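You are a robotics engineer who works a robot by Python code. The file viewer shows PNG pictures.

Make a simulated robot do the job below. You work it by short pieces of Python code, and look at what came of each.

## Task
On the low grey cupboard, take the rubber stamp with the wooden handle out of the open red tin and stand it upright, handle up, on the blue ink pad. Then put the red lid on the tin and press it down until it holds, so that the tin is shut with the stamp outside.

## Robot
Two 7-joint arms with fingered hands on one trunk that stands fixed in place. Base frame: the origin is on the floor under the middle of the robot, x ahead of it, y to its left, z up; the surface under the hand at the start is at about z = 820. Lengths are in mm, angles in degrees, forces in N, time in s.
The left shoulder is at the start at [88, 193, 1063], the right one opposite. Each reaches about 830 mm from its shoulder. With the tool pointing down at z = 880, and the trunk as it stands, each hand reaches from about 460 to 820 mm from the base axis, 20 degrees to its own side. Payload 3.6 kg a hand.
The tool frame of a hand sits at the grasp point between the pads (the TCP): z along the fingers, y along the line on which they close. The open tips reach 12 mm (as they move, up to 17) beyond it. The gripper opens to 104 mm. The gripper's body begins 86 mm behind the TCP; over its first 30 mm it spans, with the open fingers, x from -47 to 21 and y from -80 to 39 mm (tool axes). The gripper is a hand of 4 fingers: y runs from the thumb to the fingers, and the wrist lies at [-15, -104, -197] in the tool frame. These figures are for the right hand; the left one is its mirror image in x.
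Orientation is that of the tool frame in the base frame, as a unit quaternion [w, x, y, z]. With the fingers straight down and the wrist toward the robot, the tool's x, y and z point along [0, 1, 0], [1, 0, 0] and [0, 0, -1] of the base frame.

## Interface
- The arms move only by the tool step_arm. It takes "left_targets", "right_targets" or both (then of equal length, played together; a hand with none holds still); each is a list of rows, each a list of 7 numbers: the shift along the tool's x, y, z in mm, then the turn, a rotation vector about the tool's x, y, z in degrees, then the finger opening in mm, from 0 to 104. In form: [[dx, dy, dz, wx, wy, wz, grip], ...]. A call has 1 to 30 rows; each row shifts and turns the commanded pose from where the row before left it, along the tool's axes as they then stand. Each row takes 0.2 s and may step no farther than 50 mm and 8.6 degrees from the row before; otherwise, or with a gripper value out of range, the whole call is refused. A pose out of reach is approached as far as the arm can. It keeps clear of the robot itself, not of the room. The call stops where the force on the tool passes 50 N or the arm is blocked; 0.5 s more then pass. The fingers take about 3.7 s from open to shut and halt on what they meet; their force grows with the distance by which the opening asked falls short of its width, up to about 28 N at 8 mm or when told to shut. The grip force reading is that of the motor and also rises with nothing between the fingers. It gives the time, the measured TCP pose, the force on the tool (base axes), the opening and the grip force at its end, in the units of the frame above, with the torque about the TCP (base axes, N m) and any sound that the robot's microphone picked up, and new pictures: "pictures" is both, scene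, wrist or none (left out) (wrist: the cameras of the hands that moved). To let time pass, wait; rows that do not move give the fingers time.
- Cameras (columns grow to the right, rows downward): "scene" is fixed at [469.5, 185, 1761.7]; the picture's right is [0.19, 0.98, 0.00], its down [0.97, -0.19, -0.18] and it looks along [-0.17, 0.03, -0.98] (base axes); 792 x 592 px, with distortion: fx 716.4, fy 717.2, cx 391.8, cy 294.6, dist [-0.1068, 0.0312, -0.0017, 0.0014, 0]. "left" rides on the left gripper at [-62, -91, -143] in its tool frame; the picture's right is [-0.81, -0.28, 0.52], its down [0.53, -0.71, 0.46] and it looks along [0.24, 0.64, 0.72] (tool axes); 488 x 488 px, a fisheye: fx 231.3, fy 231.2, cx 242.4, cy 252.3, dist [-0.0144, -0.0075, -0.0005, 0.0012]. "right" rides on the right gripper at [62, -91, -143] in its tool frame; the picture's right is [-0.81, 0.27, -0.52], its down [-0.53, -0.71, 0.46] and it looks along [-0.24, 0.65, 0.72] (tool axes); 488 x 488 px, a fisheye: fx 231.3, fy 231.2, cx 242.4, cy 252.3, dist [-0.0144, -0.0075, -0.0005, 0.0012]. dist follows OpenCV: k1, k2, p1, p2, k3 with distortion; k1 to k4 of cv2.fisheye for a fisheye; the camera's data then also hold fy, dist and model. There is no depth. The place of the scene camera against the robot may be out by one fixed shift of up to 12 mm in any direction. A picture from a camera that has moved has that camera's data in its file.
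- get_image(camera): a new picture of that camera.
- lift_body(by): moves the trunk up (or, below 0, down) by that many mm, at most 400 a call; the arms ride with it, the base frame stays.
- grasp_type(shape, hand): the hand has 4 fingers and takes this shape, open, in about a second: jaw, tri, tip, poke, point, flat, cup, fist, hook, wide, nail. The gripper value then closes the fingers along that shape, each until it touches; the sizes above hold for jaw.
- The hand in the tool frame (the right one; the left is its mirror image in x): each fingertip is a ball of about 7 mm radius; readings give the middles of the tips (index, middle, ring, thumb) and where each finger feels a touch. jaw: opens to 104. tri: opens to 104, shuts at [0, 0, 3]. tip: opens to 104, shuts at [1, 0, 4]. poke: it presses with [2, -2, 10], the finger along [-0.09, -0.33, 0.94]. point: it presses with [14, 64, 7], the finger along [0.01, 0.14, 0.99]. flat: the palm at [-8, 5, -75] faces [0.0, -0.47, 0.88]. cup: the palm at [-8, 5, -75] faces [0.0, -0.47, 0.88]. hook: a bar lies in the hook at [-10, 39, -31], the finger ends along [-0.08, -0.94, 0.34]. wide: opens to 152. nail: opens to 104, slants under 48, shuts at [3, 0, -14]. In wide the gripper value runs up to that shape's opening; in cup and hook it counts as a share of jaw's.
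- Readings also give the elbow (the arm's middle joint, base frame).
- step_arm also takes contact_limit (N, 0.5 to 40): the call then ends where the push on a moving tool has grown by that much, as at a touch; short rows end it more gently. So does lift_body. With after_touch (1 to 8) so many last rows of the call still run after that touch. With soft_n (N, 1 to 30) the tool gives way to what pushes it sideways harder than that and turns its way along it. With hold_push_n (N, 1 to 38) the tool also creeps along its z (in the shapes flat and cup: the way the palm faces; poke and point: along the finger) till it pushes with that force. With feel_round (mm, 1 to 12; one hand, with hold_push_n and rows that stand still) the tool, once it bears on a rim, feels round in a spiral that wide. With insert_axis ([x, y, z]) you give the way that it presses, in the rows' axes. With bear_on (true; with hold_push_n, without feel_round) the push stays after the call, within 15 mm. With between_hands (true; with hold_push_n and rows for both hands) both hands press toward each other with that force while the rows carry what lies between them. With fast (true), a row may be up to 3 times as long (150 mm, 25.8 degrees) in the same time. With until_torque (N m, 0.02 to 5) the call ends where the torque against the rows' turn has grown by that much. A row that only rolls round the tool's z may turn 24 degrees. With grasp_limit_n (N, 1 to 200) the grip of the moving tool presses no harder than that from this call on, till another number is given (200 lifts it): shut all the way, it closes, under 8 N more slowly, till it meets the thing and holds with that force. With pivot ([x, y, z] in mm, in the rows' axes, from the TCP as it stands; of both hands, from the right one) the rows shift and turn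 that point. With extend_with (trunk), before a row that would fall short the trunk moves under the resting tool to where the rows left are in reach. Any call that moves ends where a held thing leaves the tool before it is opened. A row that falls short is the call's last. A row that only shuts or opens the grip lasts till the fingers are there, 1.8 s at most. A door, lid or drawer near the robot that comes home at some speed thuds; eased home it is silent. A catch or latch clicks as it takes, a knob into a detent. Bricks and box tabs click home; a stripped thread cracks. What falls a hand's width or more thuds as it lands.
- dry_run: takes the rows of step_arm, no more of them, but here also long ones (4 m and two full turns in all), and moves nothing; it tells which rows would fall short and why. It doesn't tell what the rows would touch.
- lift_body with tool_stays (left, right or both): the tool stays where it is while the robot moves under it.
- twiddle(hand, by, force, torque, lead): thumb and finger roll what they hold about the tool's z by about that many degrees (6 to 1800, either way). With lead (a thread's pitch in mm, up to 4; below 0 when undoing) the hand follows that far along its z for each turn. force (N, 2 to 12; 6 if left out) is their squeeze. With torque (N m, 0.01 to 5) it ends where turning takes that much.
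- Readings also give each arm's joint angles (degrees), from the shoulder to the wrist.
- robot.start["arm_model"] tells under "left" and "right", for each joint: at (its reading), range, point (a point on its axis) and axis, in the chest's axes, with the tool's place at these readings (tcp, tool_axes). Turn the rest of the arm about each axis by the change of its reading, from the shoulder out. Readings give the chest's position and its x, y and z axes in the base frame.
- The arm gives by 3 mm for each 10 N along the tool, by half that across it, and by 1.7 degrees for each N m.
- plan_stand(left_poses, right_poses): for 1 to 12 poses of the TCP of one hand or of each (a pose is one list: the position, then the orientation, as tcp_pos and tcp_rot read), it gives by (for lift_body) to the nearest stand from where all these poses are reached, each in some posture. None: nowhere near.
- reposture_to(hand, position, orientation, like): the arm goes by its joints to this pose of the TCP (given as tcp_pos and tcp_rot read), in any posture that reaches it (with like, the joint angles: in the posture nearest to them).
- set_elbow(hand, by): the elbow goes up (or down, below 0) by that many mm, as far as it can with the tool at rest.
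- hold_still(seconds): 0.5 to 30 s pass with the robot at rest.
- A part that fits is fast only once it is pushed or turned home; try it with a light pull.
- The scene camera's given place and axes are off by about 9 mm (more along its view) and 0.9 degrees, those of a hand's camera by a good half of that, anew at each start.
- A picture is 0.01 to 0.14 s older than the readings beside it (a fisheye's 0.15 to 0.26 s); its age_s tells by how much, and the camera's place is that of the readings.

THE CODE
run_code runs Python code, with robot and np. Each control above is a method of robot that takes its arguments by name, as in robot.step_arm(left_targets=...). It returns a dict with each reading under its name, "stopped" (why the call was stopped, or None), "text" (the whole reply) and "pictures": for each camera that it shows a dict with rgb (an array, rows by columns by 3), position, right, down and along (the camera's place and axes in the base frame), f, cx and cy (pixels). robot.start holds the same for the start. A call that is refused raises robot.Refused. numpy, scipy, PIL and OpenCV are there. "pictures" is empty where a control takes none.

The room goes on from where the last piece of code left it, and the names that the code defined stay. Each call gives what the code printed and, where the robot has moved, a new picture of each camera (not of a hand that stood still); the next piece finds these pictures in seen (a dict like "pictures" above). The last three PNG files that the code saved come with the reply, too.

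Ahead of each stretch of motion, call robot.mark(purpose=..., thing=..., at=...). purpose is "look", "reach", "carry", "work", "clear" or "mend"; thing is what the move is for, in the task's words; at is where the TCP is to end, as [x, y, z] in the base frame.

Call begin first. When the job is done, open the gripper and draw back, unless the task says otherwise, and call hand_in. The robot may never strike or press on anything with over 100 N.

Request:
begin()

```text
The code runs in /workdir/runs/start0.
clock: 0.0
left_tcp_pos: [356.9, 429.9, 1081.5]
left_tcp_rot: [0.0, 0.707, 0.708, 0.0]
left_wrist_force: [0.2, 0.0, 0.0]
left_moment: [-0.01, 0.0, -0.01]
left_finger_gap: 103.6
left_grasp_force: 0.0
left_shape: jaw
left_fingertips: [[-6.4, 57.8, 2.5], [11.4, 58.8, 4.3], [28.3, 59.9, -0.3], [0.0, -58.8, 2.6]]
left_joint angles: [27.0, 81.6, 63.7, 115.3, 92.6, -109.4, 18.9]
left_elbow: [97.1, 503.6, 1040.1]
right_tcp_pos: [476.9, 6.5, 1144.3]
right_tcp_rot: [0.0, 0.708, 0.706, 0.0]
right_wrist_force: [0.3, -0.5, 0.3]
right_moment: [0.03, -0.03, -0.01]
right_finger_gap: 103.9
right_grasp_force: 0.0
right_shape: jaw
right_fingertips: [[6.5, 58.0, 2.9], [-11.3, 58.4, 4.1], [-27.9, 58.9, -0.1], [-0.1, -59.1, 1.4]]
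right_joint angles: [151.2, 18.4, -67.6, 97.7, -97.8, 110.1, -104.0]
right_elbow: [357.8, -263.8, 1210.5]
trunk travel left (down, up): [-292.0, 244.0]
chest position: [72.2, -0.2, 1074.7]
chest axes: [[0.8225, -0.0002, -0.5687], [0.0002, 1.0, 0.0], [0.5687, -0.0001, 0.8225]]
at 0 s; pictures: scene, right, left
```

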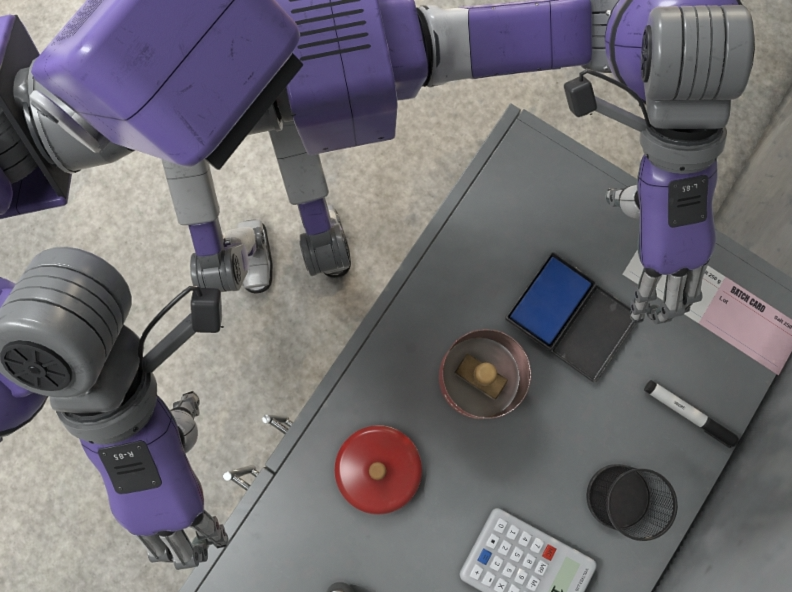

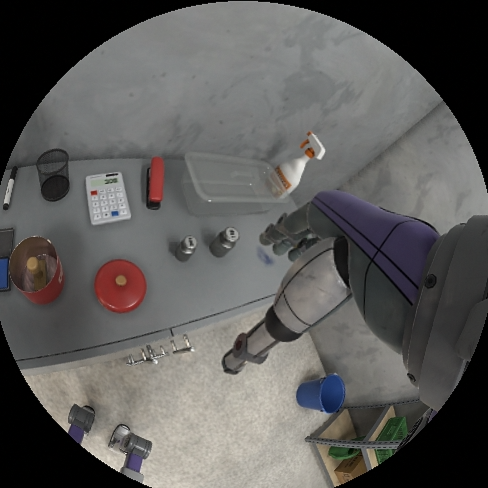

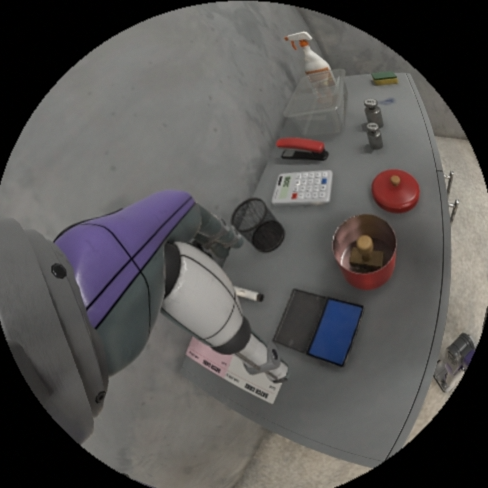

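```python
import numpy as np, cv2
from PIL import Image
S=robot.start
print(S.keys())
for k,p in S['pictures'].items():
    print(k,{a:(b if a!='rgb' else b.shape) for a,b in p.items()})
print(S['arm_model'])
def crop(p,box,s,name):
    im=Image.fromarray(p['rgb']).crop(box); im=im.resize((im.width*s,im.height*s),Image.BICUBIC); im.save(name)
P0=S['pictures']
crop(P0['scene'],(320,230,660,530),4,'a.png')
crop(P0['left'],(260,150,440,380),5,'b.png')
crop(P0['right'],(0,200,170,330),6,'c.png')
```

```text
dict_keys(['stopped', 'text', 'clock', 'left_tcp_pos', 'left_tcp_rot', 'left_wrist_force', 'left_moment', 'left_finger_gap', 'left_grasp_force', 'left_shape', 'left_fingertips', 'left_joint angles', 'left_elbow', 'right_tcp_pos', 'right_tcp_rot', 'right_wrist_force', 'right_moment', 'right_finger_gap', 'right_grasp_force', 'right_shape', 'right_fingertips', 'right_joint angles', 'right_elbow', 'trunk travel left (down, up)', 'chest position', 'chest axes', 'pictures', 'arm_model'])
scene {'position': array([ 469.5,  185. , 1761.7]), 'right': array([0.1928, 0.9812, 0.    ]), 'down': array([ 0.966 , -0.1898, -0.1754]), 'along': array([-0.1721,  0.0338, -0.9845]), 'f': 716.4, 'cx': 391.8, 'cy': 294.6, 'fy': 717.2, 'dist': array([-0.1068,  0.0312, -0.0017,  0.0014,  0.    ]), 'model': 'radial', 'age_s': 0.028, 'rgb': (592, 792, 3)}
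right {'position': array([ 386.1,   68.9, 1287.2]), 'right': array([ 0.2731, -0.8109,  0.5175]), 'down': array([-0.7138, -0.5315, -0.456 ]), 'along': array([ 0.6449, -0.2449, -0.724 ]), 'f': 231.3, 'cx': 242.4, 'cy': 252.3, 'fy': 231.2, 'dist': array([-0.0144, -0.0075, -0.0005,  0.0012]), 'model': 'fisheye', 'age_s': 0.252, 'rgb': (488, 488, 3)}
left {'position': array([ 266.2,  367.8, 1224.8]), 'right': array([-0.2762, -0.8096, -0.5177]), 'down': array([-0.713 ,  0.5339, -0.4545]), 'along': array([ 0.6445,  0.2436, -0.7248]), 'f': 231.3, 'cx': 242.4, 'cy': 252.3, 'fy': 231.2, 'dist': array([-0.0144, -0.0075, -0.0005,  0.0012]), 'model': 'fisheye', 'age_s': 0.191, 'rgb': (488, 488, 3)}
{'left': {'at': [26.97, 81.62, 63.68, 115.34, 92.62, -109.4, 18.88], 'range': [[-66.0, 170.0], [-23.0, 147.0], [-147.0, 147.0], [2.0, 144.0], [-164.0, 164.0], [-115.0, 115.0], [-172.0, 172.0]], 'point': [[20.0, 124.6, 0.0], [20.0, 192.6, 0.0], [26.2, 285.2, -12.2], [40.4, 505.1, -11.6], [38.9, 504.6, 85.0], [32.1, 444.8, 271.4], [84.3, 444.8, 254.1]], 'axis': [[0.0, -1.0, 0.0], [0.8913, 0.0, 0.4535], [-0.0661, -0.9893, 0.1299], [0.9978, -0.0646, 0.0155], [0.0345, 0.3054, -0.9516], [-0.1022, -0.9461, -0.3073], [-0.9492, 0.0003, 0.3147]], 'slides': [False, False, False, False, False, False, False], 'tcp': [230.2, 429.8, 168.5], 'tool_axes': [[0.0004, 1.0, 0.0002], [0.8226, -0.0005, 0.5687], [0.5687, -0.0001, -0.8226]]}, 'right': {'at': [151.21, 18.37, -67.56, 97.73, -97.83, 110.06, -103.98], 'range': [[-66.0, 170.0], [-23.0, 147.0], [-147.0, 147.0], [2.0, 144.0], [-164.0, 164.0], [-115.0, 115.0], [-172.0, 172.0]], 'point': [[20.0, -124.6, 0.0], [20.0, -192.6, 0.0], [62.8, -222.1, 77.8], [156.9, -265.4, 272.3], [146.0, -187.0, 327.9], [96.2, -8.5, 391.2], [148.4, -8.5, 373.9]], 'axis': [[0.0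, -1.0, 0.0], [0.8764, 0.0, -0.4816], [0.457, -0.3152, 0.8317], [-0.868, -0.3623, 0.3397], [-0.254, 0.9116, 0.3233], [-0.3045, 0.2419, -0.9213], [0.9495, -0.0004, -0.3139]], 'slides': [False, False, False, False, False, False, False], 'tcp': [294.4, 6.4, 288.5], 'tool_axes': [[0.0005, 1.0, 0.0002], [0.8221, -0.0006, 0.5694], [0.5694, -0.0001, -0.8221]]}}
at 0 s; pictures: a.png, b.png, c.png
```

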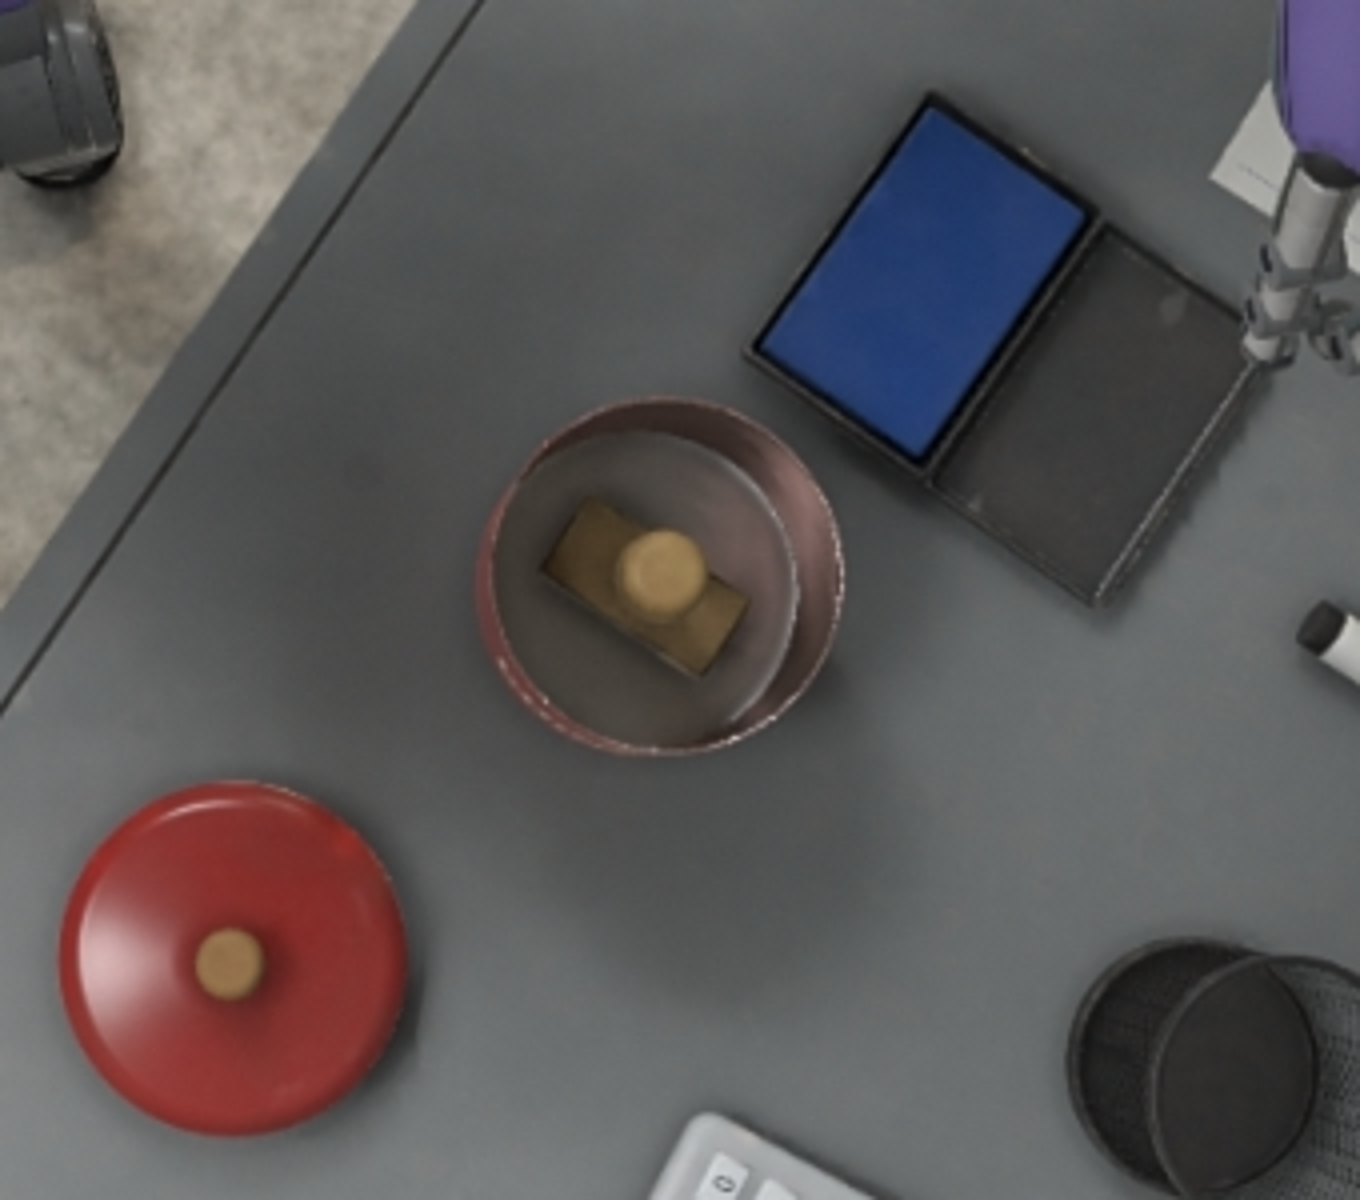

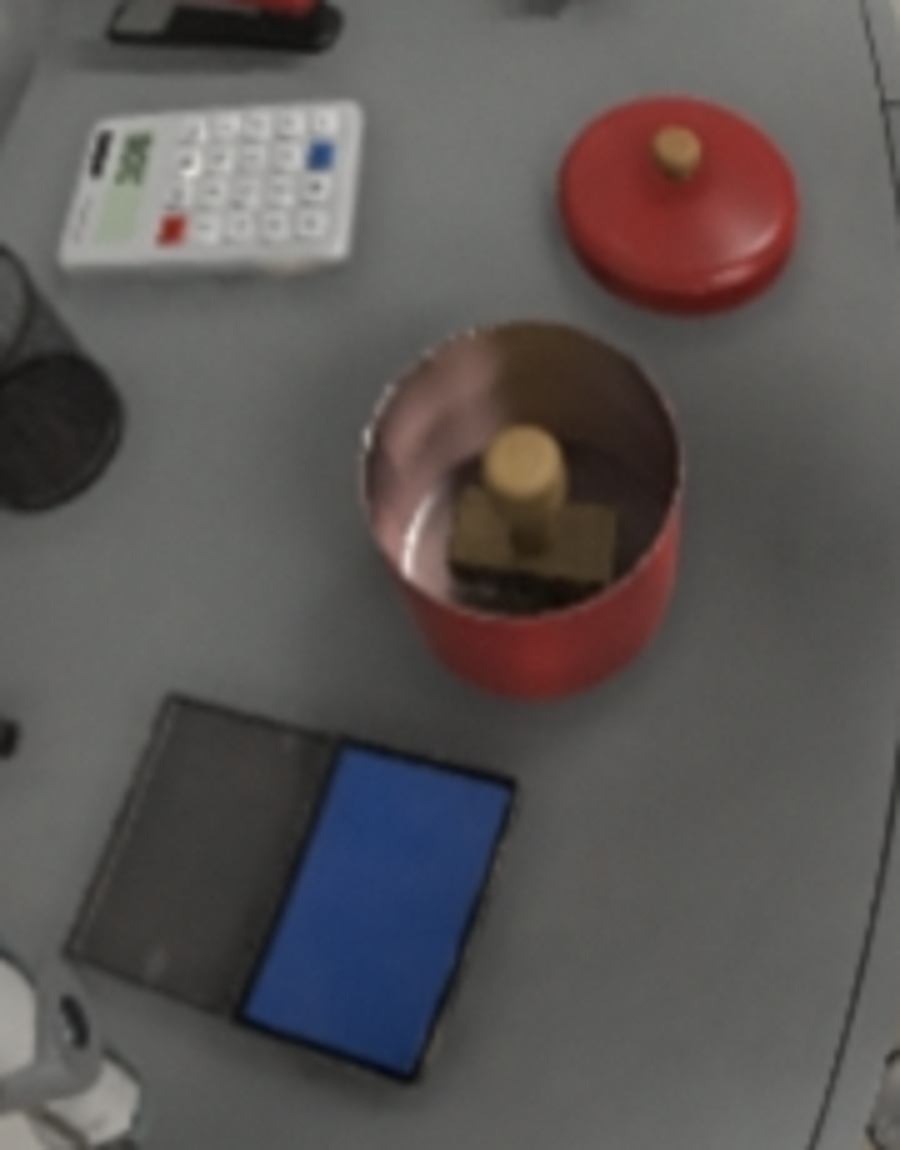

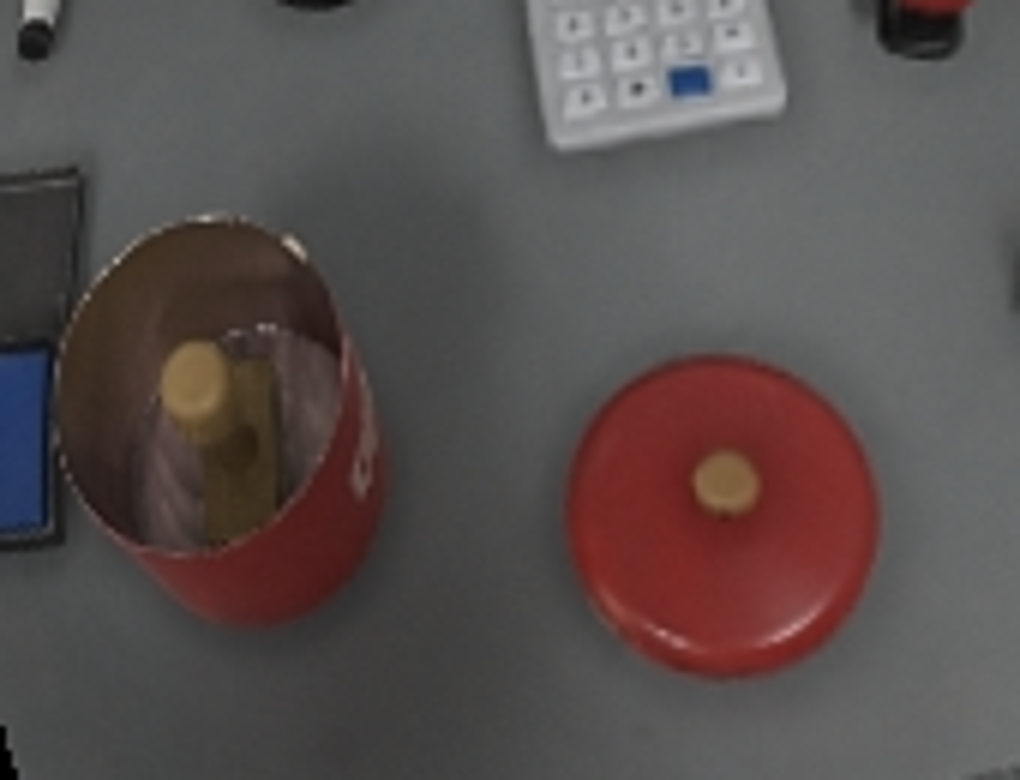

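```python
from scipy.spatial.transform import Rotation as Rot
from scipy.optimize import least_squares
def KD(p): return np.array([[p['f'],0,p['cx']],[0,p['fy'],p['cy']],[0,0,1.]]), np.array(p['dist'],float)
def RM(p):
    M=np.array([p['right'],p['down'],p['along']]).T
    u,s,vt=np.linalg.svd(M); return u@vt
def ray(p,uv):
    K,D=KD(p); a=np.array(uv,float).reshape(-1,1,2)
    n=cv2.fisheye.undistortPoints(a,K,D) if p['model']=='fisheye' else cv2.undistortPoints(a,K,D)
    n=n.reshape(-1,2); d=np.c_[n,np.ones(len(n))]@RM(p).T
    d/=np.linalg.norm(d,axis=1)[:,None]
    return d[0] if np.ndim(uv)==1 else d
def proj(p,X):
    K,D=KD(p); one=np.ndim(X)==1
    c=(np.array(X,float).reshape(-1,3)-p['position'])@RM(p)
    if p['model']=='fisheye':
        r=np.hypot(c[:,0],c[:,1]); th=np.arctan2(r,c[:,2]); td=th*(1+D[0]*th**2+D[1]*th**4+D[2]*th**6+D[3]*th**8)
        o=np.c_[p['f']*td*c[:,0]/r+p['cx'],p['fy']*td*c[:,1]/r+p['cy']]
    else:
        o=cv2.projectPoints(c.reshape(-1,1,3),np.zeros(3),np.zeros(3),K,D)[0].reshape(-1,2)
    return o[0] if one else o
def onz(p,uv,z):
    d=ray(p,uv); 
    if d.ndim==1: return p['position']+d*(z-p['position'][2])/d[2]
    return p['position']+d*((z-p['position'][2])/d[:,2])[:,None]
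def tri(obs):
    A=np.zeros((3,3));b=np.zeros(3)
    for p,uv in obs:
        d=ray(p,uv);M=np.eye(3)-np.outer(d,d);A+=M;b+=M@p['position']
    X=np.linalg.solve(A,b)
    return X.round(1),[ (proj(p,X)-uv).round(1) for p,uv in obs]
def uc(x,y,box,s): return np.array([box[0]+(x+.5)/s-.5,box[1]+(y+.5)/s-.5])
sA=lambda x,y:(P0['scene'],uc(x,y,(320,230),4))
sL=lambda x,y:(P0['left'],uc(x,y,(260,150),5))
sR=lambda x,y:(P0['right'],uc(x,y,(0,200),6))
pts={'stamp top':[sA(667,570),sL(524,457),sR(194,377)],
'knob':[sA(229,964),sL(678,146),sR(727,481)],
'pad a':[sA(757,349),sL(510,787),sR(42,527)],
'pad b':[sA(920,462),sL(343,745),sR(50,351)],
'pad c':[sA(1087,214),sL(243,1015)],
'pad d':[sA(931,105),sL(412,1073)],
'calc blue':[(P0['scene'],np.array([484.5,556.5])),sL(321,156),sR(689,80)],
}
for k,o in pts.items():
    print(k,tri(o))
    if len(o)==3: print('   LR',tri(o[1:]))
```

```text
stamp top (array([439.4, 292. , 900.3]), [array([-11.8,   7.3]), array([-5.8,  0.8]), array([-5.9,  1.6])])
   LR (array([444.6, 283.8, 893.9]), [array([-3.1, -2.2]), array([-0.6,  3.5])])
knob (array([526.8, 140.6, 870.9]), [array([-11.7,   4.7]), array([-3.2, -0.6]), array([-6.7,  0.6])])
   LR (array([534.4, 129.9, 859.9]), [array([-1.9, -1.3]), array([-0.4,  2.5])])
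pad a (array([371.4, 347.7, 828. ]), [array([-10.2,   6.7]), array([-5.7,  1. ]), array([-4.2,  1.7])])
   LR (array([374.9, 340.3, 823.5]), [array([-2.9, -2.3]), array([-0.6,  3.2])])
pad b (array([419.5, 392.5, 823.7]), [array([-10.5,   7.8]), array([-5.7,  1.2]), array([-4.1,  1.7])])
   LR (array([424., 385., 819.]), [array([-2.7, -2.1]), array([-0.6,  3.1])])
pad c (array([342.8, 462.5, 850.8]), [array([-9.4, -0.3]), array([-7.2,  1.1])])
pad d (array([299.3, 415.9, 875.4]), [array([-8.6, -2.8]), array([-7.5, -0.4])])
calc blue (array([661. , 250.2, 839.6]), [array([-11.5,   6.7]), array([-2.8, -0.1]), array([-5.6,  0.5])])
   LR (array([673.7, 242.4, 827.4]), [array([-1.5, -1. ]), array([-0.3,  1.9])])
at 0 s; pictures: none, as the robot has not moved
```

```python
def Rq(q): return Rot.from_quat([q[1],q[2],q[3],q[0]]).as_matrix()
def tips(st,h): return np.array(st[h+'_tcp_pos'])+np.array(st[h+'_fingertips'])@Rq(st[h+'_tcp_rot']).T
def show(p,box,s,name,marks=(),lines=(),gain=1.0):
    im=Image.fromarray(p['rgb']).crop(box); im=np.array(im.resize((im.width*s,im.height*s),Image.BICUBIC))
    if gain!=1: im=(255*(im/255.)**(1/gain)).astype(np.uint8)
    f=lambda uv:((np.array(uv)-box[:2]+.5)*s-.5)
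    for m in marks:
        cv2.drawMarker(im,tuple(int(round(v)) for v in f(m)),(0,255,0),cv2.MARKER_CROSS,12,1)
    for l in lines:
        cv2.polylines(im,[np.round(f(l)).astype(np.int32)],False,(0,255,255),1)
    Image.fromarray(im).save(name); return im
a=show(P0['scene'],(590,150,730,340),5,'t.png',proj(P0['scene'],tips(S,'left')))
b=show(P0['scene'],(110,385,250,575),5,'t.png',proj(P0['scene'],tips(S,'right')))
Image.fromarray(np.hstack([a,b])).save('a.png')
show(P0['left'],(150,180,330,410),5,'b.png',proj(P0['left'],tips(S,'left')))
show(P0['right'],(190,180,370,410),5,'c.png',proj(P0['right'],tips(S,'right')))
import os; os.remove('t.png')
```

```text
at 0 s; pictures: a.png, b.png, c.png
```

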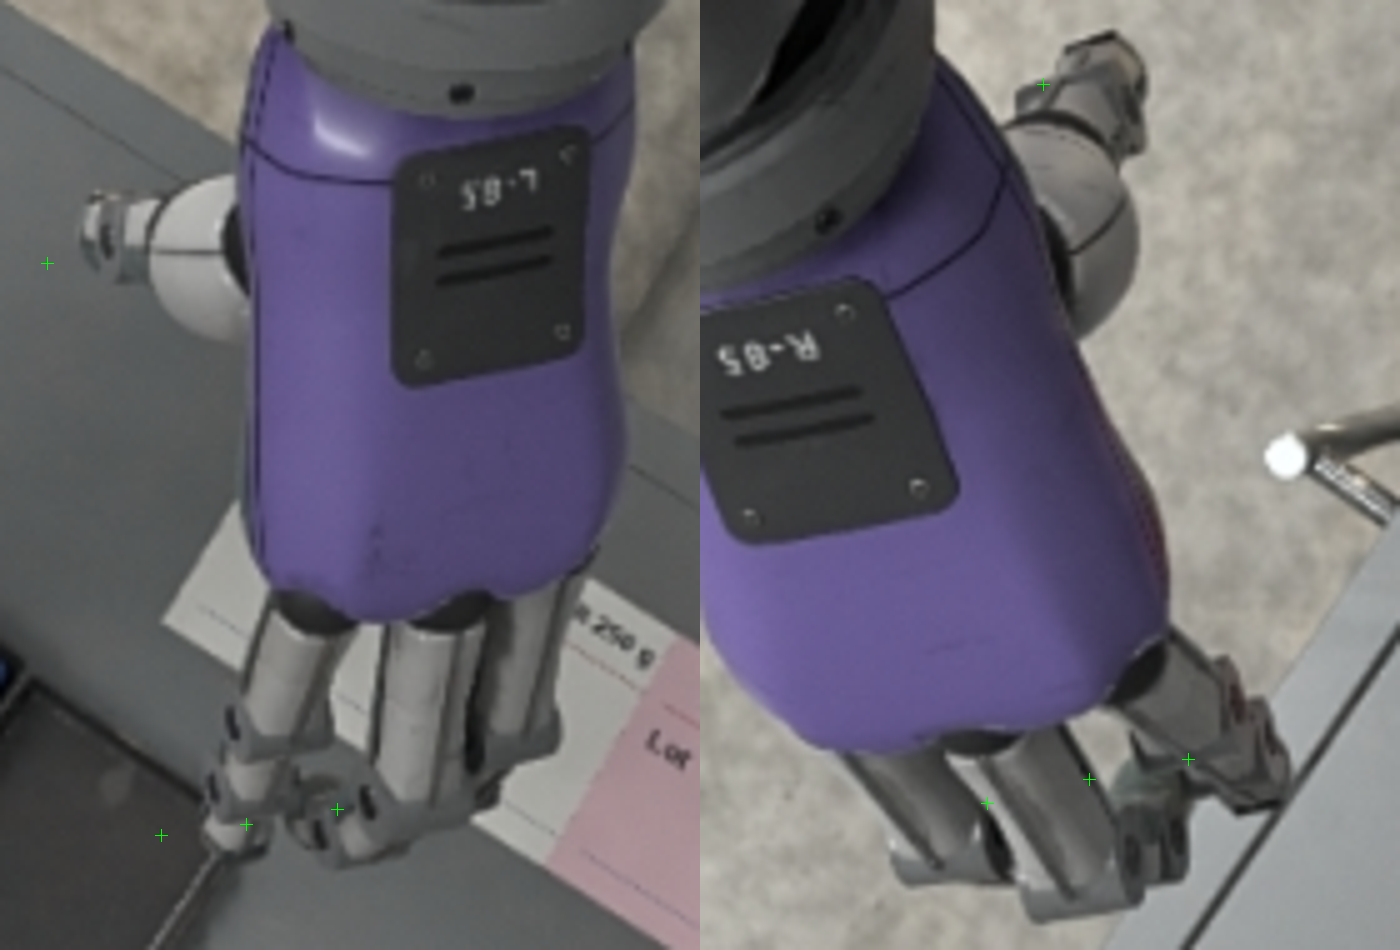

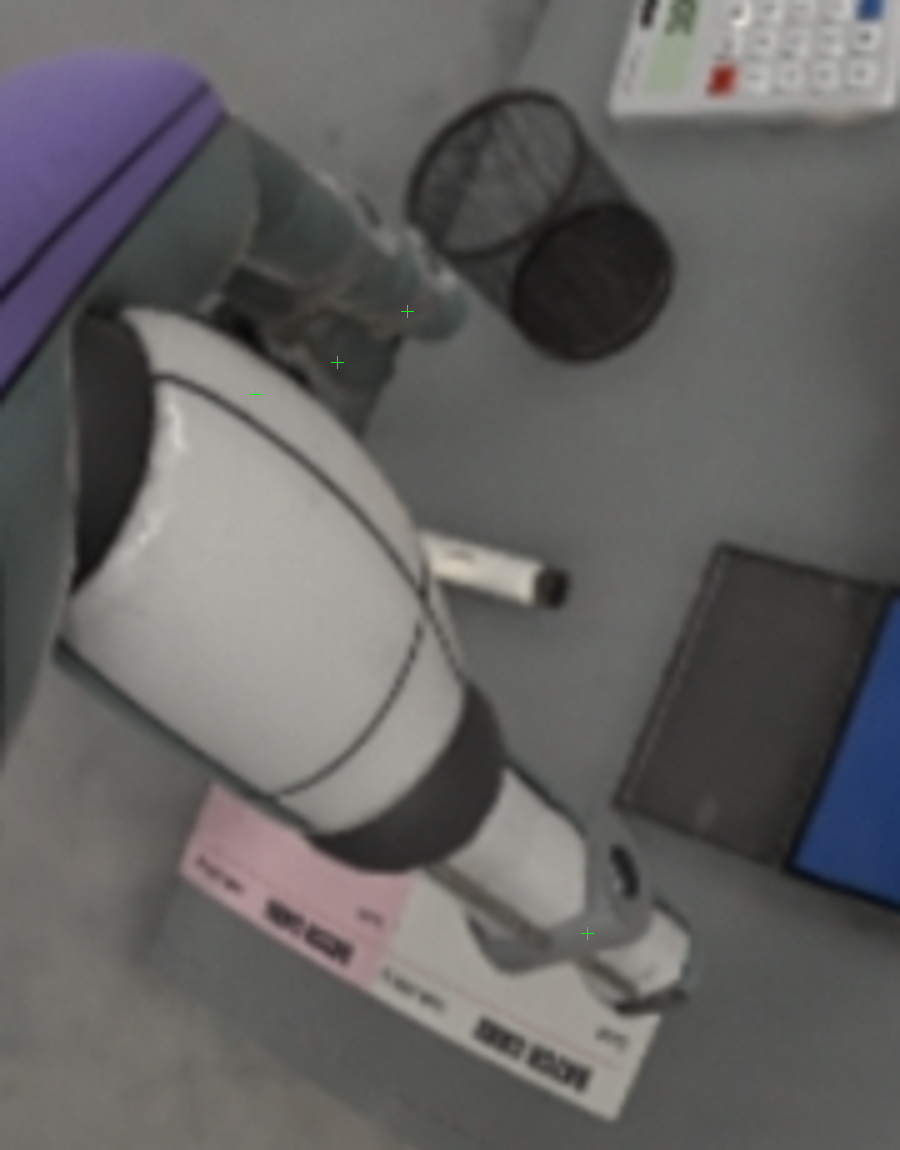

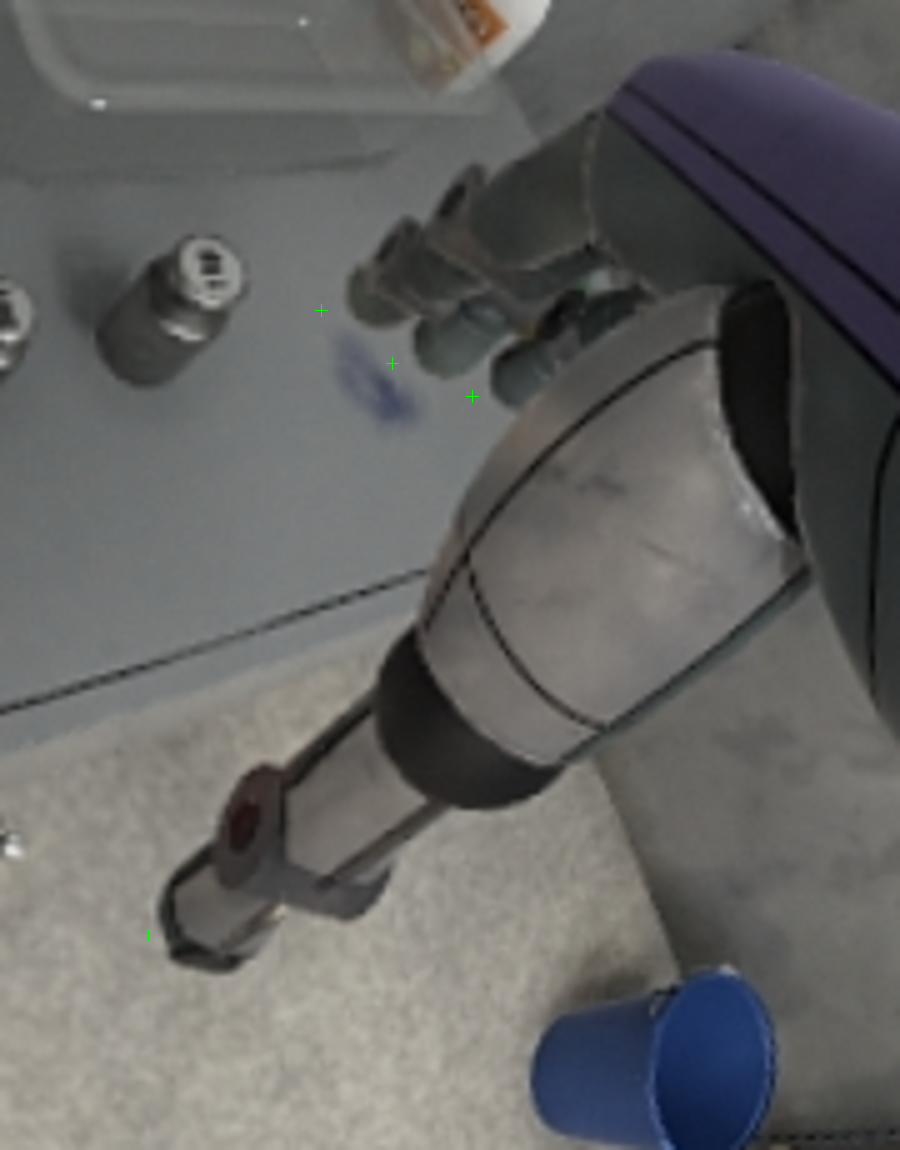

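```python
# views: name -> (camera, picture, state)
views={'s0':('scene',P0['scene']),'l0':('left',P0['left']),'r0':('right',P0['right'])}
corr={c:np.zeros(6) for c in ('scene','left','right')}
def fix(p,c):
    R=RM(p); q=dict(p); q['position']=p['position']+R@c[:3]
    R2=R@Rot.from_rotvec(np.radians(c[3:])).as_matrix()
    q['right'],q['down'],q['along']=R2.T; return q
U=lambda box,s:(lambda x,y:uc(x,y,box,s))
A_,L_,R_=U((320,230),4),U((260,150),5),U((0,200),6)
L2,R2_=U((150,180),5),U((190,180),5); S2,S3=U((590,150),5),U((110,385),5)
feat={'stamp':{'s0':A_(667,570),'l0':L_(524,457),'r0':R_(194,377)},
'knob':{'s0':A_(229,964),'l0':L_(678,146),'r0':R_(727,481)},
'pa':{'s0':A_(757,349),'l0':L_(510,787),'r0':R_(42,527)},
'pb':{'s0':A_(920,462),'l0':L_(343,745),'r0':R_(50,351)},
'pc':{'s0':A_(1087,214),'l0':L_(243,1015)},
'pd':{'s0':A_(931,105),'l0':L_(412,1073)},
'cb':{'s0':np.array([484.5,556.5]),'l0':L_(321,156),'r0':R_(689,80)},
'cr':{'s0':np.array([549.5,552]),'l0':L_(172,230),'r0':np.array([94,193])},
'le':{'s0':A_(1097,603),'l0':L_(170,694),'r0':R_(80,171)},
'card':{'s0':S2(161,621),'l0':L2(660,1018)},
}
tl,tr=tips(S,'left'),tips(S,'right')
known=[('r0',tr[0],R2_(379,297),.7),('r0',tr[1],R2_(446,347),.7),('r0',tr[2],R2_(521,378),.7),('r0',tr[3],R2_(210,920),1.5),
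('l0',tl[0],L2(437,311),.8),('l0',tl[3],L2(638,960),1.5),
('s0',tl[0],S2(234,826),1),('s0',tl[1],S2(322,808),1.5),('s0',tl[3],S2(118,235),2),('s0',tr[0],S3(550,765),2),('s0',tr[3],S3(405,72),2)]
zprior={'card':(820,4)}
same=[['pa','pb','pc','pd'],['cb','cr']]
def bundle(verbose=True):
    names=list(feat); cams=list(corr)
    X0=[tri([(fix(views[v][1],corr[views[v][0]]),uv) for v,uv in feat[n].items()])[0] for n in names]
    x0=np.r_[np.concatenate([corr[c] for c in cams]),np.ravel(X0)]
    def res(x,rep=False):
        C={c:x[6*i:6*i+6] for i,c in enumerate(cams)}; X=dict(zip(names,x[18:].reshape(-1,3)))
        V={v:fix(p,C[c]) for v,(c,p) in views.items()}; r=[]
        for c in cams: r+=list(C[c]/([9,9,12,.7,.7,.7] if c=='scene' else [4,4,4,.45,.45,.45]))
        for n in names:
            e={v:proj(V[v],X[n])-uv for v,uv in feat[n].items()}
            for v in e: r+=list(e[v]/.6)
            if rep: print(n,X[n].round(1),{v:list(map(float,e[v].round(1))) for v in e})
        for v,Xk,uv,sg in known:
            e=proj(V[v],Xk)-uv; r+=list(e/sg)
            if rep: print('known',v,e.round(1))
        for n,(z,sg) in zprior.items(): r.append((X[n][2]-z)/sg)
        for g in same:
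            zs=np.array([X[n][2] for n in g]); r+=list((zs-zs.mean())/.7)
        return np.array(r)
    s=least_squares(res,x0)
    for i,c in enumerate(cams): corr[c]=s.x[6*i:6*i+6]
    if verbose: res(s.x,True)
    print({c:corr[c].round(2) for c in cams})
    return dict(zip(names,s.x[18:].reshape(-1,3)))
X=bundle()
V=lambda v:fix(views[v][1],corr[views[v][0]])
def circfit(obs,x0):
    def res(x):
        return np.concatenate([np.linalg.norm(onz(V(v),np.array(uv),x[2])[:,:2]-x[:2],axis=1)-x[3] for v,uv in obs.items()])
    s=least_squares(res,x0); return s.x.round(1),res(s.x).round(1)
rim={'s0':[A_(*a) for a in [(668,398),(842,575),(660,751),(492,575),(546,444),(775,718),(548,705),(800,458)]],
'l0':[L_(*a) for a in [(365,450),(525,320),(683,470),(520,616),(420,362),(630,572),(410,582)]],
'r0':[R_(*a) for a in [(210,217),(57,400),(180,555),(347,370),(115,263),(295,247),(290,497),(90,510)]]}
print(circfit(rim,[440,285,900,55]))
```

```text
stamp [431.7 291.7 922. ] {'s0': [0.4, 0.4], 'l0': [0.2, -0.2], 'r0': [-0.4, 0.6]}
knob [517.8 145.2 887.7] {'s0': [0.3, -0.1], 'l0': [0.6, 0.2], 'r0': [0.5, -0.4]}
pa [366.1 342.8 867.1] {'s0': [0.5, -0.1], 'l0': [1.0, -0.4], 'r0': [-0.5, -0.5]}
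pb [410.3 383.7 867.1] {'s0': [-0.6, -0.4], 'l0': [-0.5, -0.6], 'r0': [-0.7, -0.4]}
pc [345.1 452.9 867.9] {'s0': [-1.6, 0.7], 'l0': [-1.7, 1.2]}
pd [301.8 412.6 868.1] {'s0': [-1.0, 1.3], 'l0': [-0.7, 1.7]}
cb [643.3 251.  865.3] {'s0': [0.1, -0.3], 'l0': [0.2, -0.2], 'r0': [0.4, -0.3]}
cr [654.6 328.  865.6] {'s0': [-0.2, 0.2], 'l0': [-0.1, 0.4], 'r0': [-0.3, -0.0]}
le [464.4 429.8 860.1] {'s0': [-0.7, 0.1], 'l0': [-1.5, -0.1], 'r0': [-0.2, 0.6]}
card [329.2 523.2 807.4] {'s0': [2.4, -1.7], 'l0': [2.8, -2.7]}
known r0 [-0.6  0.3]
known r0 [-0.1  0.4]
known r0 [0.4 0.6]
known r0 [ 1.3 -3.2]
known l0 [-0.   0.6]
known l0 [ 0.2 -0.9]
known s0 [ 1.2 -0.7]
known s0 [0.6 0.6]
known s0 [0.3 2.4]
known s0 [-0.6 -0.9]
known s0 [-1.1 -0.2]
{'scene': array([-1.414e+01,  1.324e+01,  8.710e+00,  8.900e-01,  1.200e-01,
        1.000e-02]), 'left': array([-7.16,  4.3 ,  6.71,  1.44,  0.39, -0.28]), 'right': array([-2.56,  2.58, -5.47,  0.07, -2.17,  0.7 ])}
(array([432.6, 292.2, 920.7,  50.8]), array([ 0.9, -0.8, -0. ,  0.9,  1.3, -0.1,  1.1,  0.7, -0.7, -0.5, -0.9,
       -0.2, -1.4, -1.1,  0.8,  1.2, -0.8, -0.1,  0.7,  0.5,  0.1, -1.3,
       -0.4]))
at 0 s; pictures: none, as the robot has not moved
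```

```python
show(P0['scene'],(460,90,792,592),3,'a.png',gain=1.2)
show(P0['left'],(160,100,488,488),4,'b.png',gain=1.3)
show(P0['right'],(0,130,260,488),4,'c.png',gain=1.3);
```

```text
at 0 s; pictures: a.png, b.png, c.png
```

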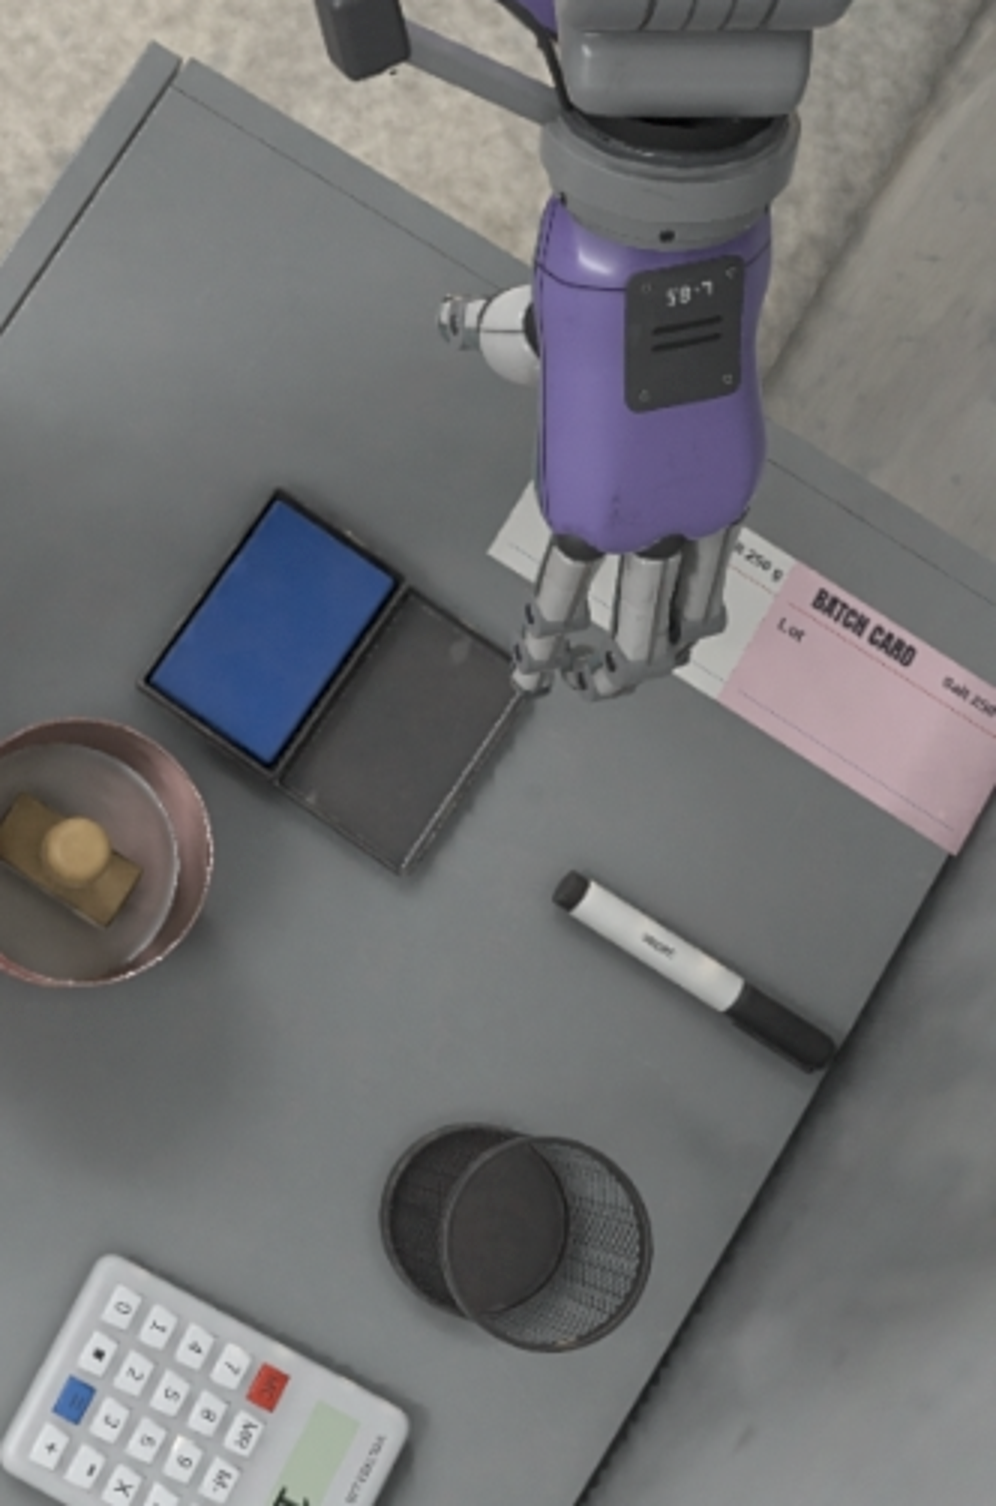

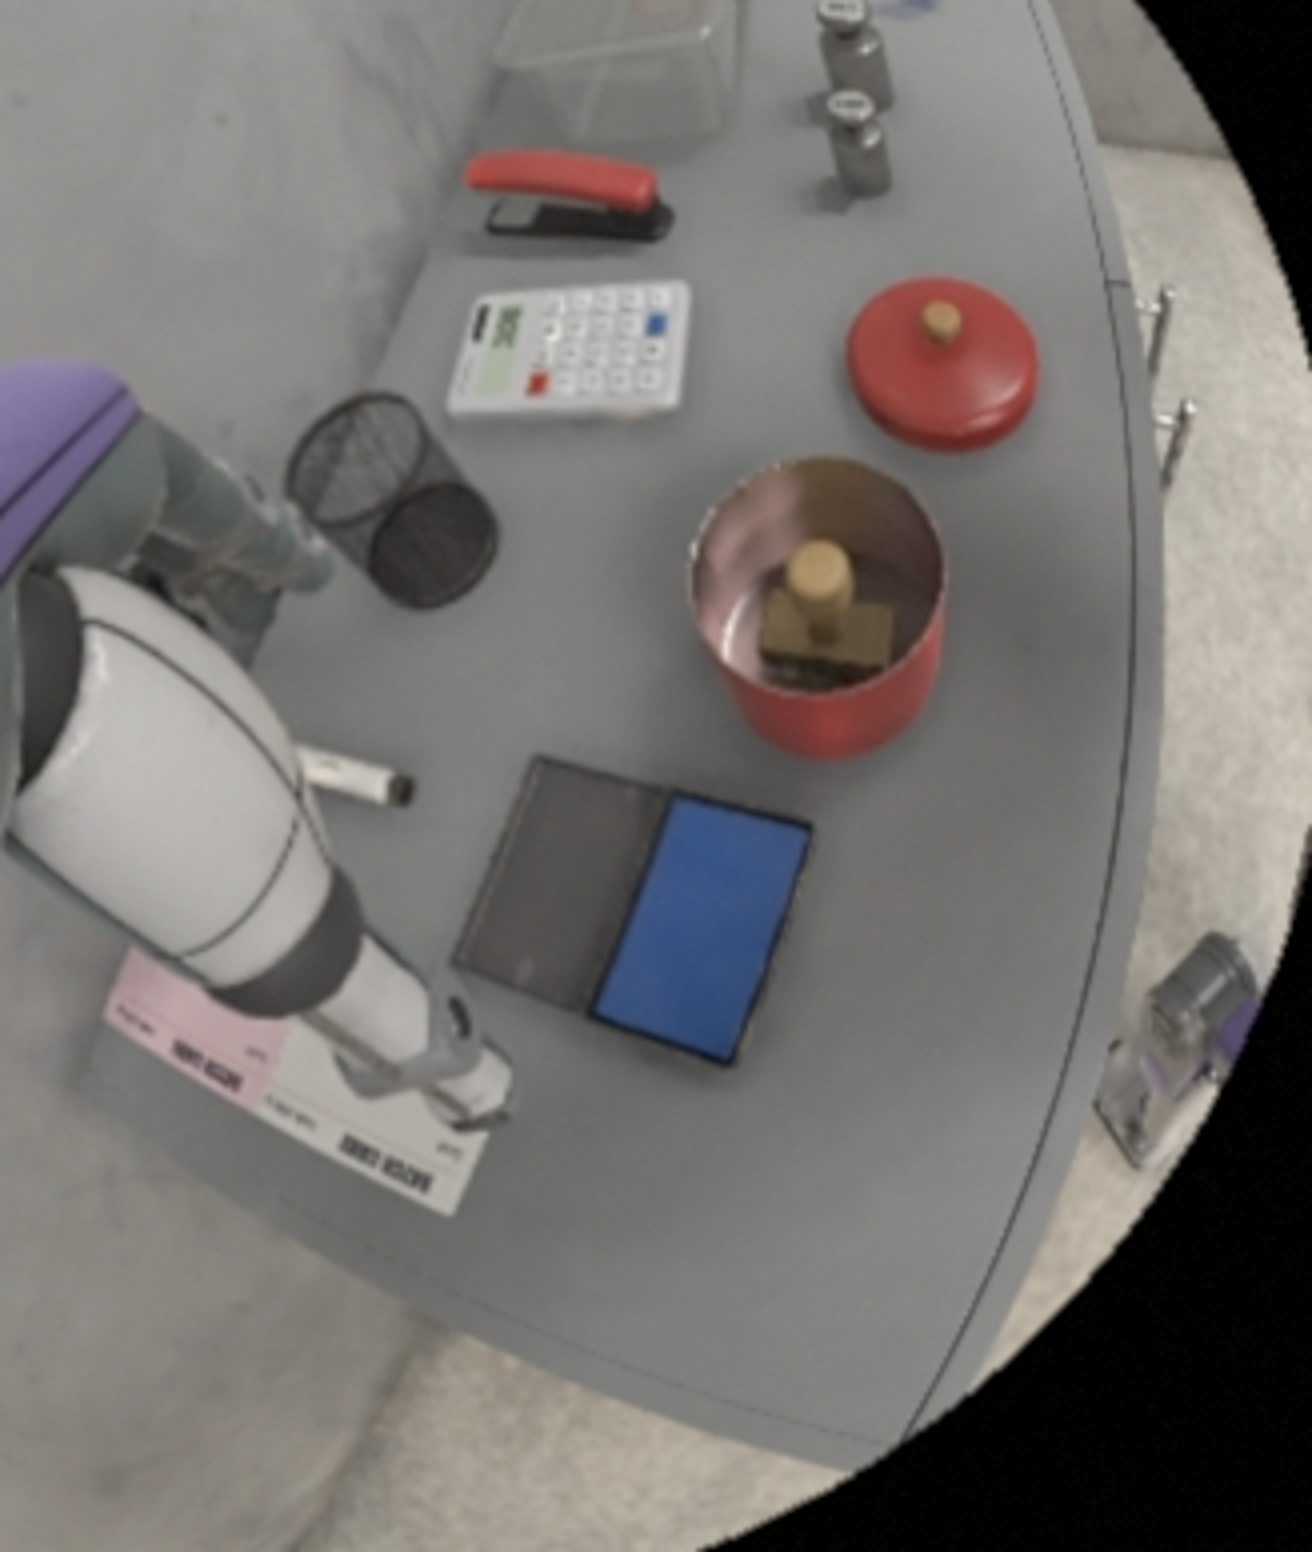

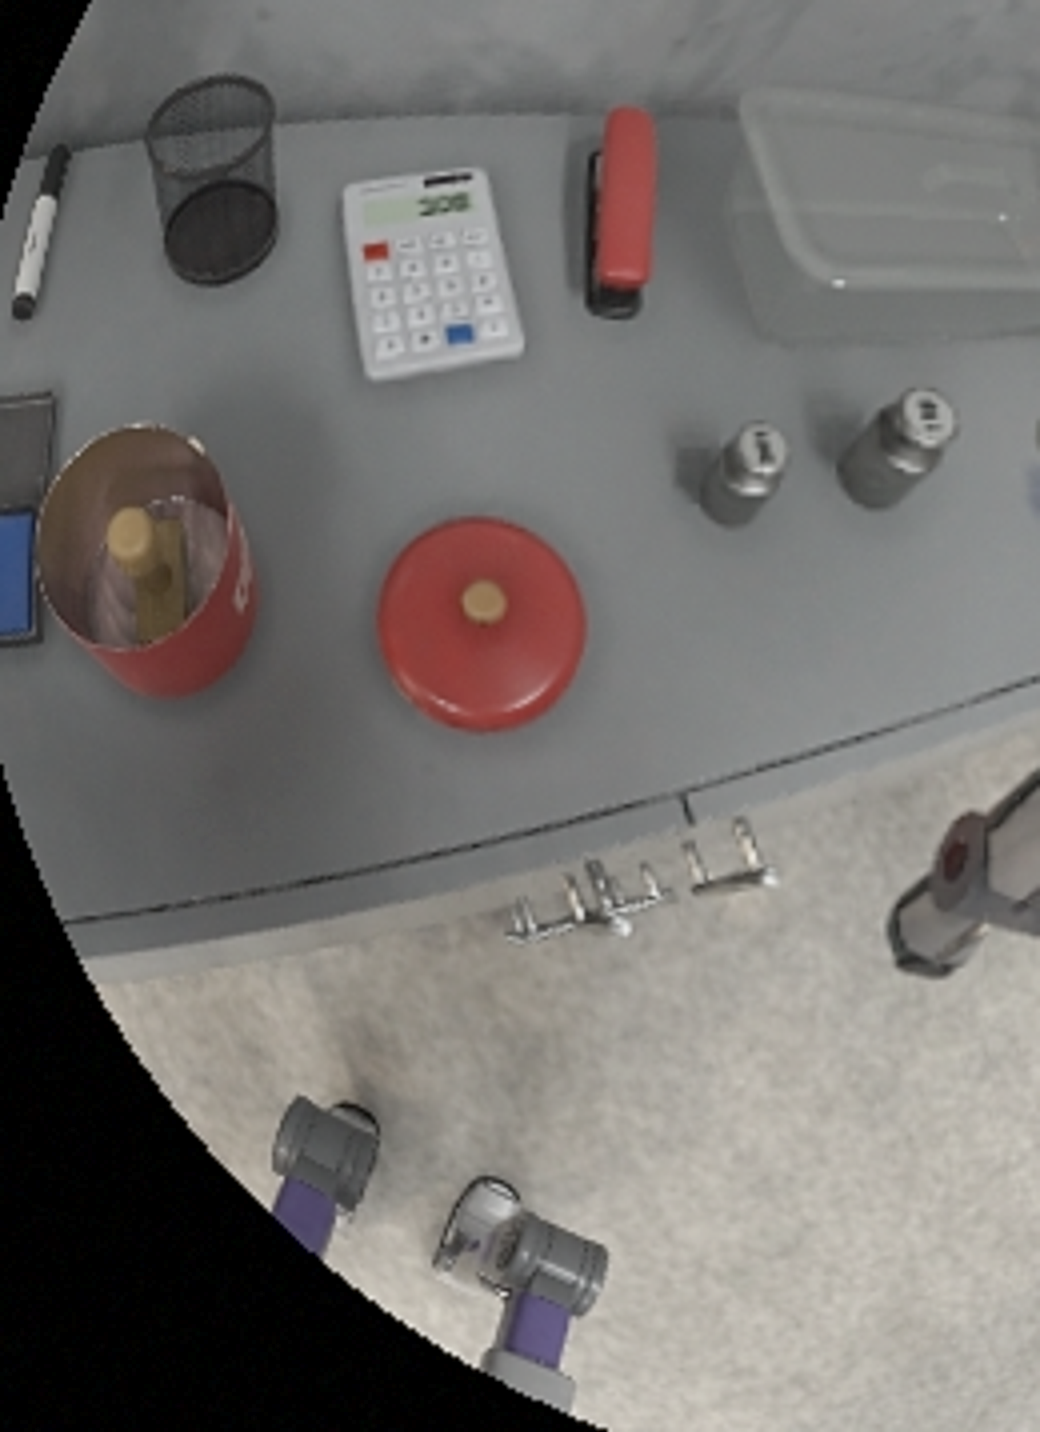

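```python
A4,L4,R4=U((460,90),3),U((160,100),4),U((0,130),4)
del feat['card']
feat.update({'seam':{'s0':np.array([274.3,471.8]),'l0':L4(1107,286),'r0':R4(682,795)},
'w1':{'l0':L4(850,103),'r0':R4(763,445)},
'w2':{'l0':L4(841,8),'r0':R4(928,414)},
'mk':{'s0':A4(570,890),'l0':L4(402,790),'r0':R4(23,305)},
'lot':{'s0':A4(791,630),'l0':L4(256,1052)},
'pk':{'s0':A4(797,562),'l0':L4(252,1110)},
'cor':{'s0':A4(174,85),'l0':L4(900,1443)},
'spot':{'s0':A4(460,651),'l0':L4(526,970)},
'h1':{'s0':S3(585,455),'l0':L4(1168,291),'r0':R4(768,878)},
'h2':{'s0':np.array([266,419]),'l0':L4(1187,407),'r0':R4(622,928)},
})
zprior={'seam':(820,15)}
same=[['pa','pb','pc','pd'],['cb','cr'],['seam','lot','pk','cor'],['h1','h2']]
X=bundle()
print(circfit(rim,[440,285,900,55]))
```

```text
stamp [435.9 291.7 902.6] {'s0': [-0.4, 0.5], 'l0': [-0.0, 0.2], 'r0': [-0.8, -0.1]}
knob [525.9 141.  864.8] {'s0': [-0.1, -0.1], 'l0': [-0.2, 0.0], 'r0': [-0.0, -0.0]}
pa [369.1 345.6 832.9] {'s0': [0.3, -0.1], 'l0': [0.5, 0.0], 'r0': [0.4, -0.2]}
pb [415.5 389.  832.9] {'s0': [-0.1, 0.0], 'l0': [0.1, 0.2], 'r0': [-0.1, -0.4]}
pc [346.9 461.9 832.9] {'s0': [0.1, 0.0], 'l0': [0.2, 0.0]}
pd [301.2 419.2 832.9] {'s0': [-0.2, -0.0], 'l0': [-0.2, 0.0]}
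cb [657.1 251.  839. ] {'s0': [0.1, -0.2], 'l0': [-0.1, -0.3], 'r0': [0.1, -0.0]}
cr [668.5 331.  839.3] {'s0': [-0.2, 0.3], 'l0': [0.1, 0.5], 'r0': [-0.4, -0.1]}
le [471.4 436.4 829.7] {'s0': [0.1, 0.1], 'l0': [0.3, 0.0], 'r0': [-0.2, -0.0]}
seam [506.2   9.9 822.6] {'s0': [0.3, 0.0], 'l0': [0.3, -0.8], 'r0': [-0.2, 0.3]}
w1 [671.2  65.2 891.1] {'l0': [-0.1, -0.0], 'r0': [-0.0, 0.1]}
w2 [742.4  -4.3 906.2] {'l0': [0.1, 0.0], 'r0': [0.0, -0.1]}
mk [493.5 505.8 831.4] {'s0': [0.0, 0.1], 'l0': [-0.2, -0.2], 'r0': [-0.2, 0.4]}
lot [402.5 635.8 822.9] {'s0': [-0.1, 0.2], 'l0': [-0.1, 0.3]}
pk [373.2 647.  822.9] {'s0': [0.2, 0.1], 'l0': [0.4, 0.2]}
cor [100.1 419.  823. ] {'s0': [-0.8, -0.1], 'l0': [-0.9, -0.0]}
spot [381.9 485.9 822.3] {'s0': [-0.1, 0.0], 'l0': [-0.2, 0.0]}
h1 [501.5 -63.9 773.4] {'s0': [0.4, -0.2], 'l0': [-0.2, 0.5], 'r0': [1.0, 0.1]}
h2 [436.2   1.7 773.3] {'s0': [-0.0, -0.2], 'l0': [0.2, -0.2], 'r0': [0.1, -0.4]}
known r0 [-0.6 -0.2]
known r0 [-0.2  0.3]
known r0 [0.3 0.9]
known r0 [ 0.9 -2.1]
known l0 [-0.2 -0.1]
known l0 [ 0.7 -1.7]
known s0 [ 0.9 -1.3]
known s0 [ 0.4 -0. ]
known s0 [1.1 0.6]
known s0 [-0.  -1.4]
known s0 [-1.   1.1]
{'scene': array([-6.14, -6.36,  7.7 , -0.79, -0.5 ,  0.04]), 'left': array([-6.14, -0.41,  5.86, -0.05,  0.12,  0.59]), 'right': array([-6.72,  3.5 , -2.39,  0.15, -0.99, -0.28])}
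(array([437. , 292. , 900.2,  52.4]), array([ 0.9,  0.1, -0.6, -0.4,  0.6,  0.2, -0.2,  1.4,  0.5,  0.8,  0.6,
       -0.6, -0.1, -0.8,  0.9,  0. , -1.6,  0.5,  0.6, -1.3, -0.2, -1.2,
       -0.1]))
at 0 s; pictures: none, as the robot has not moved
```

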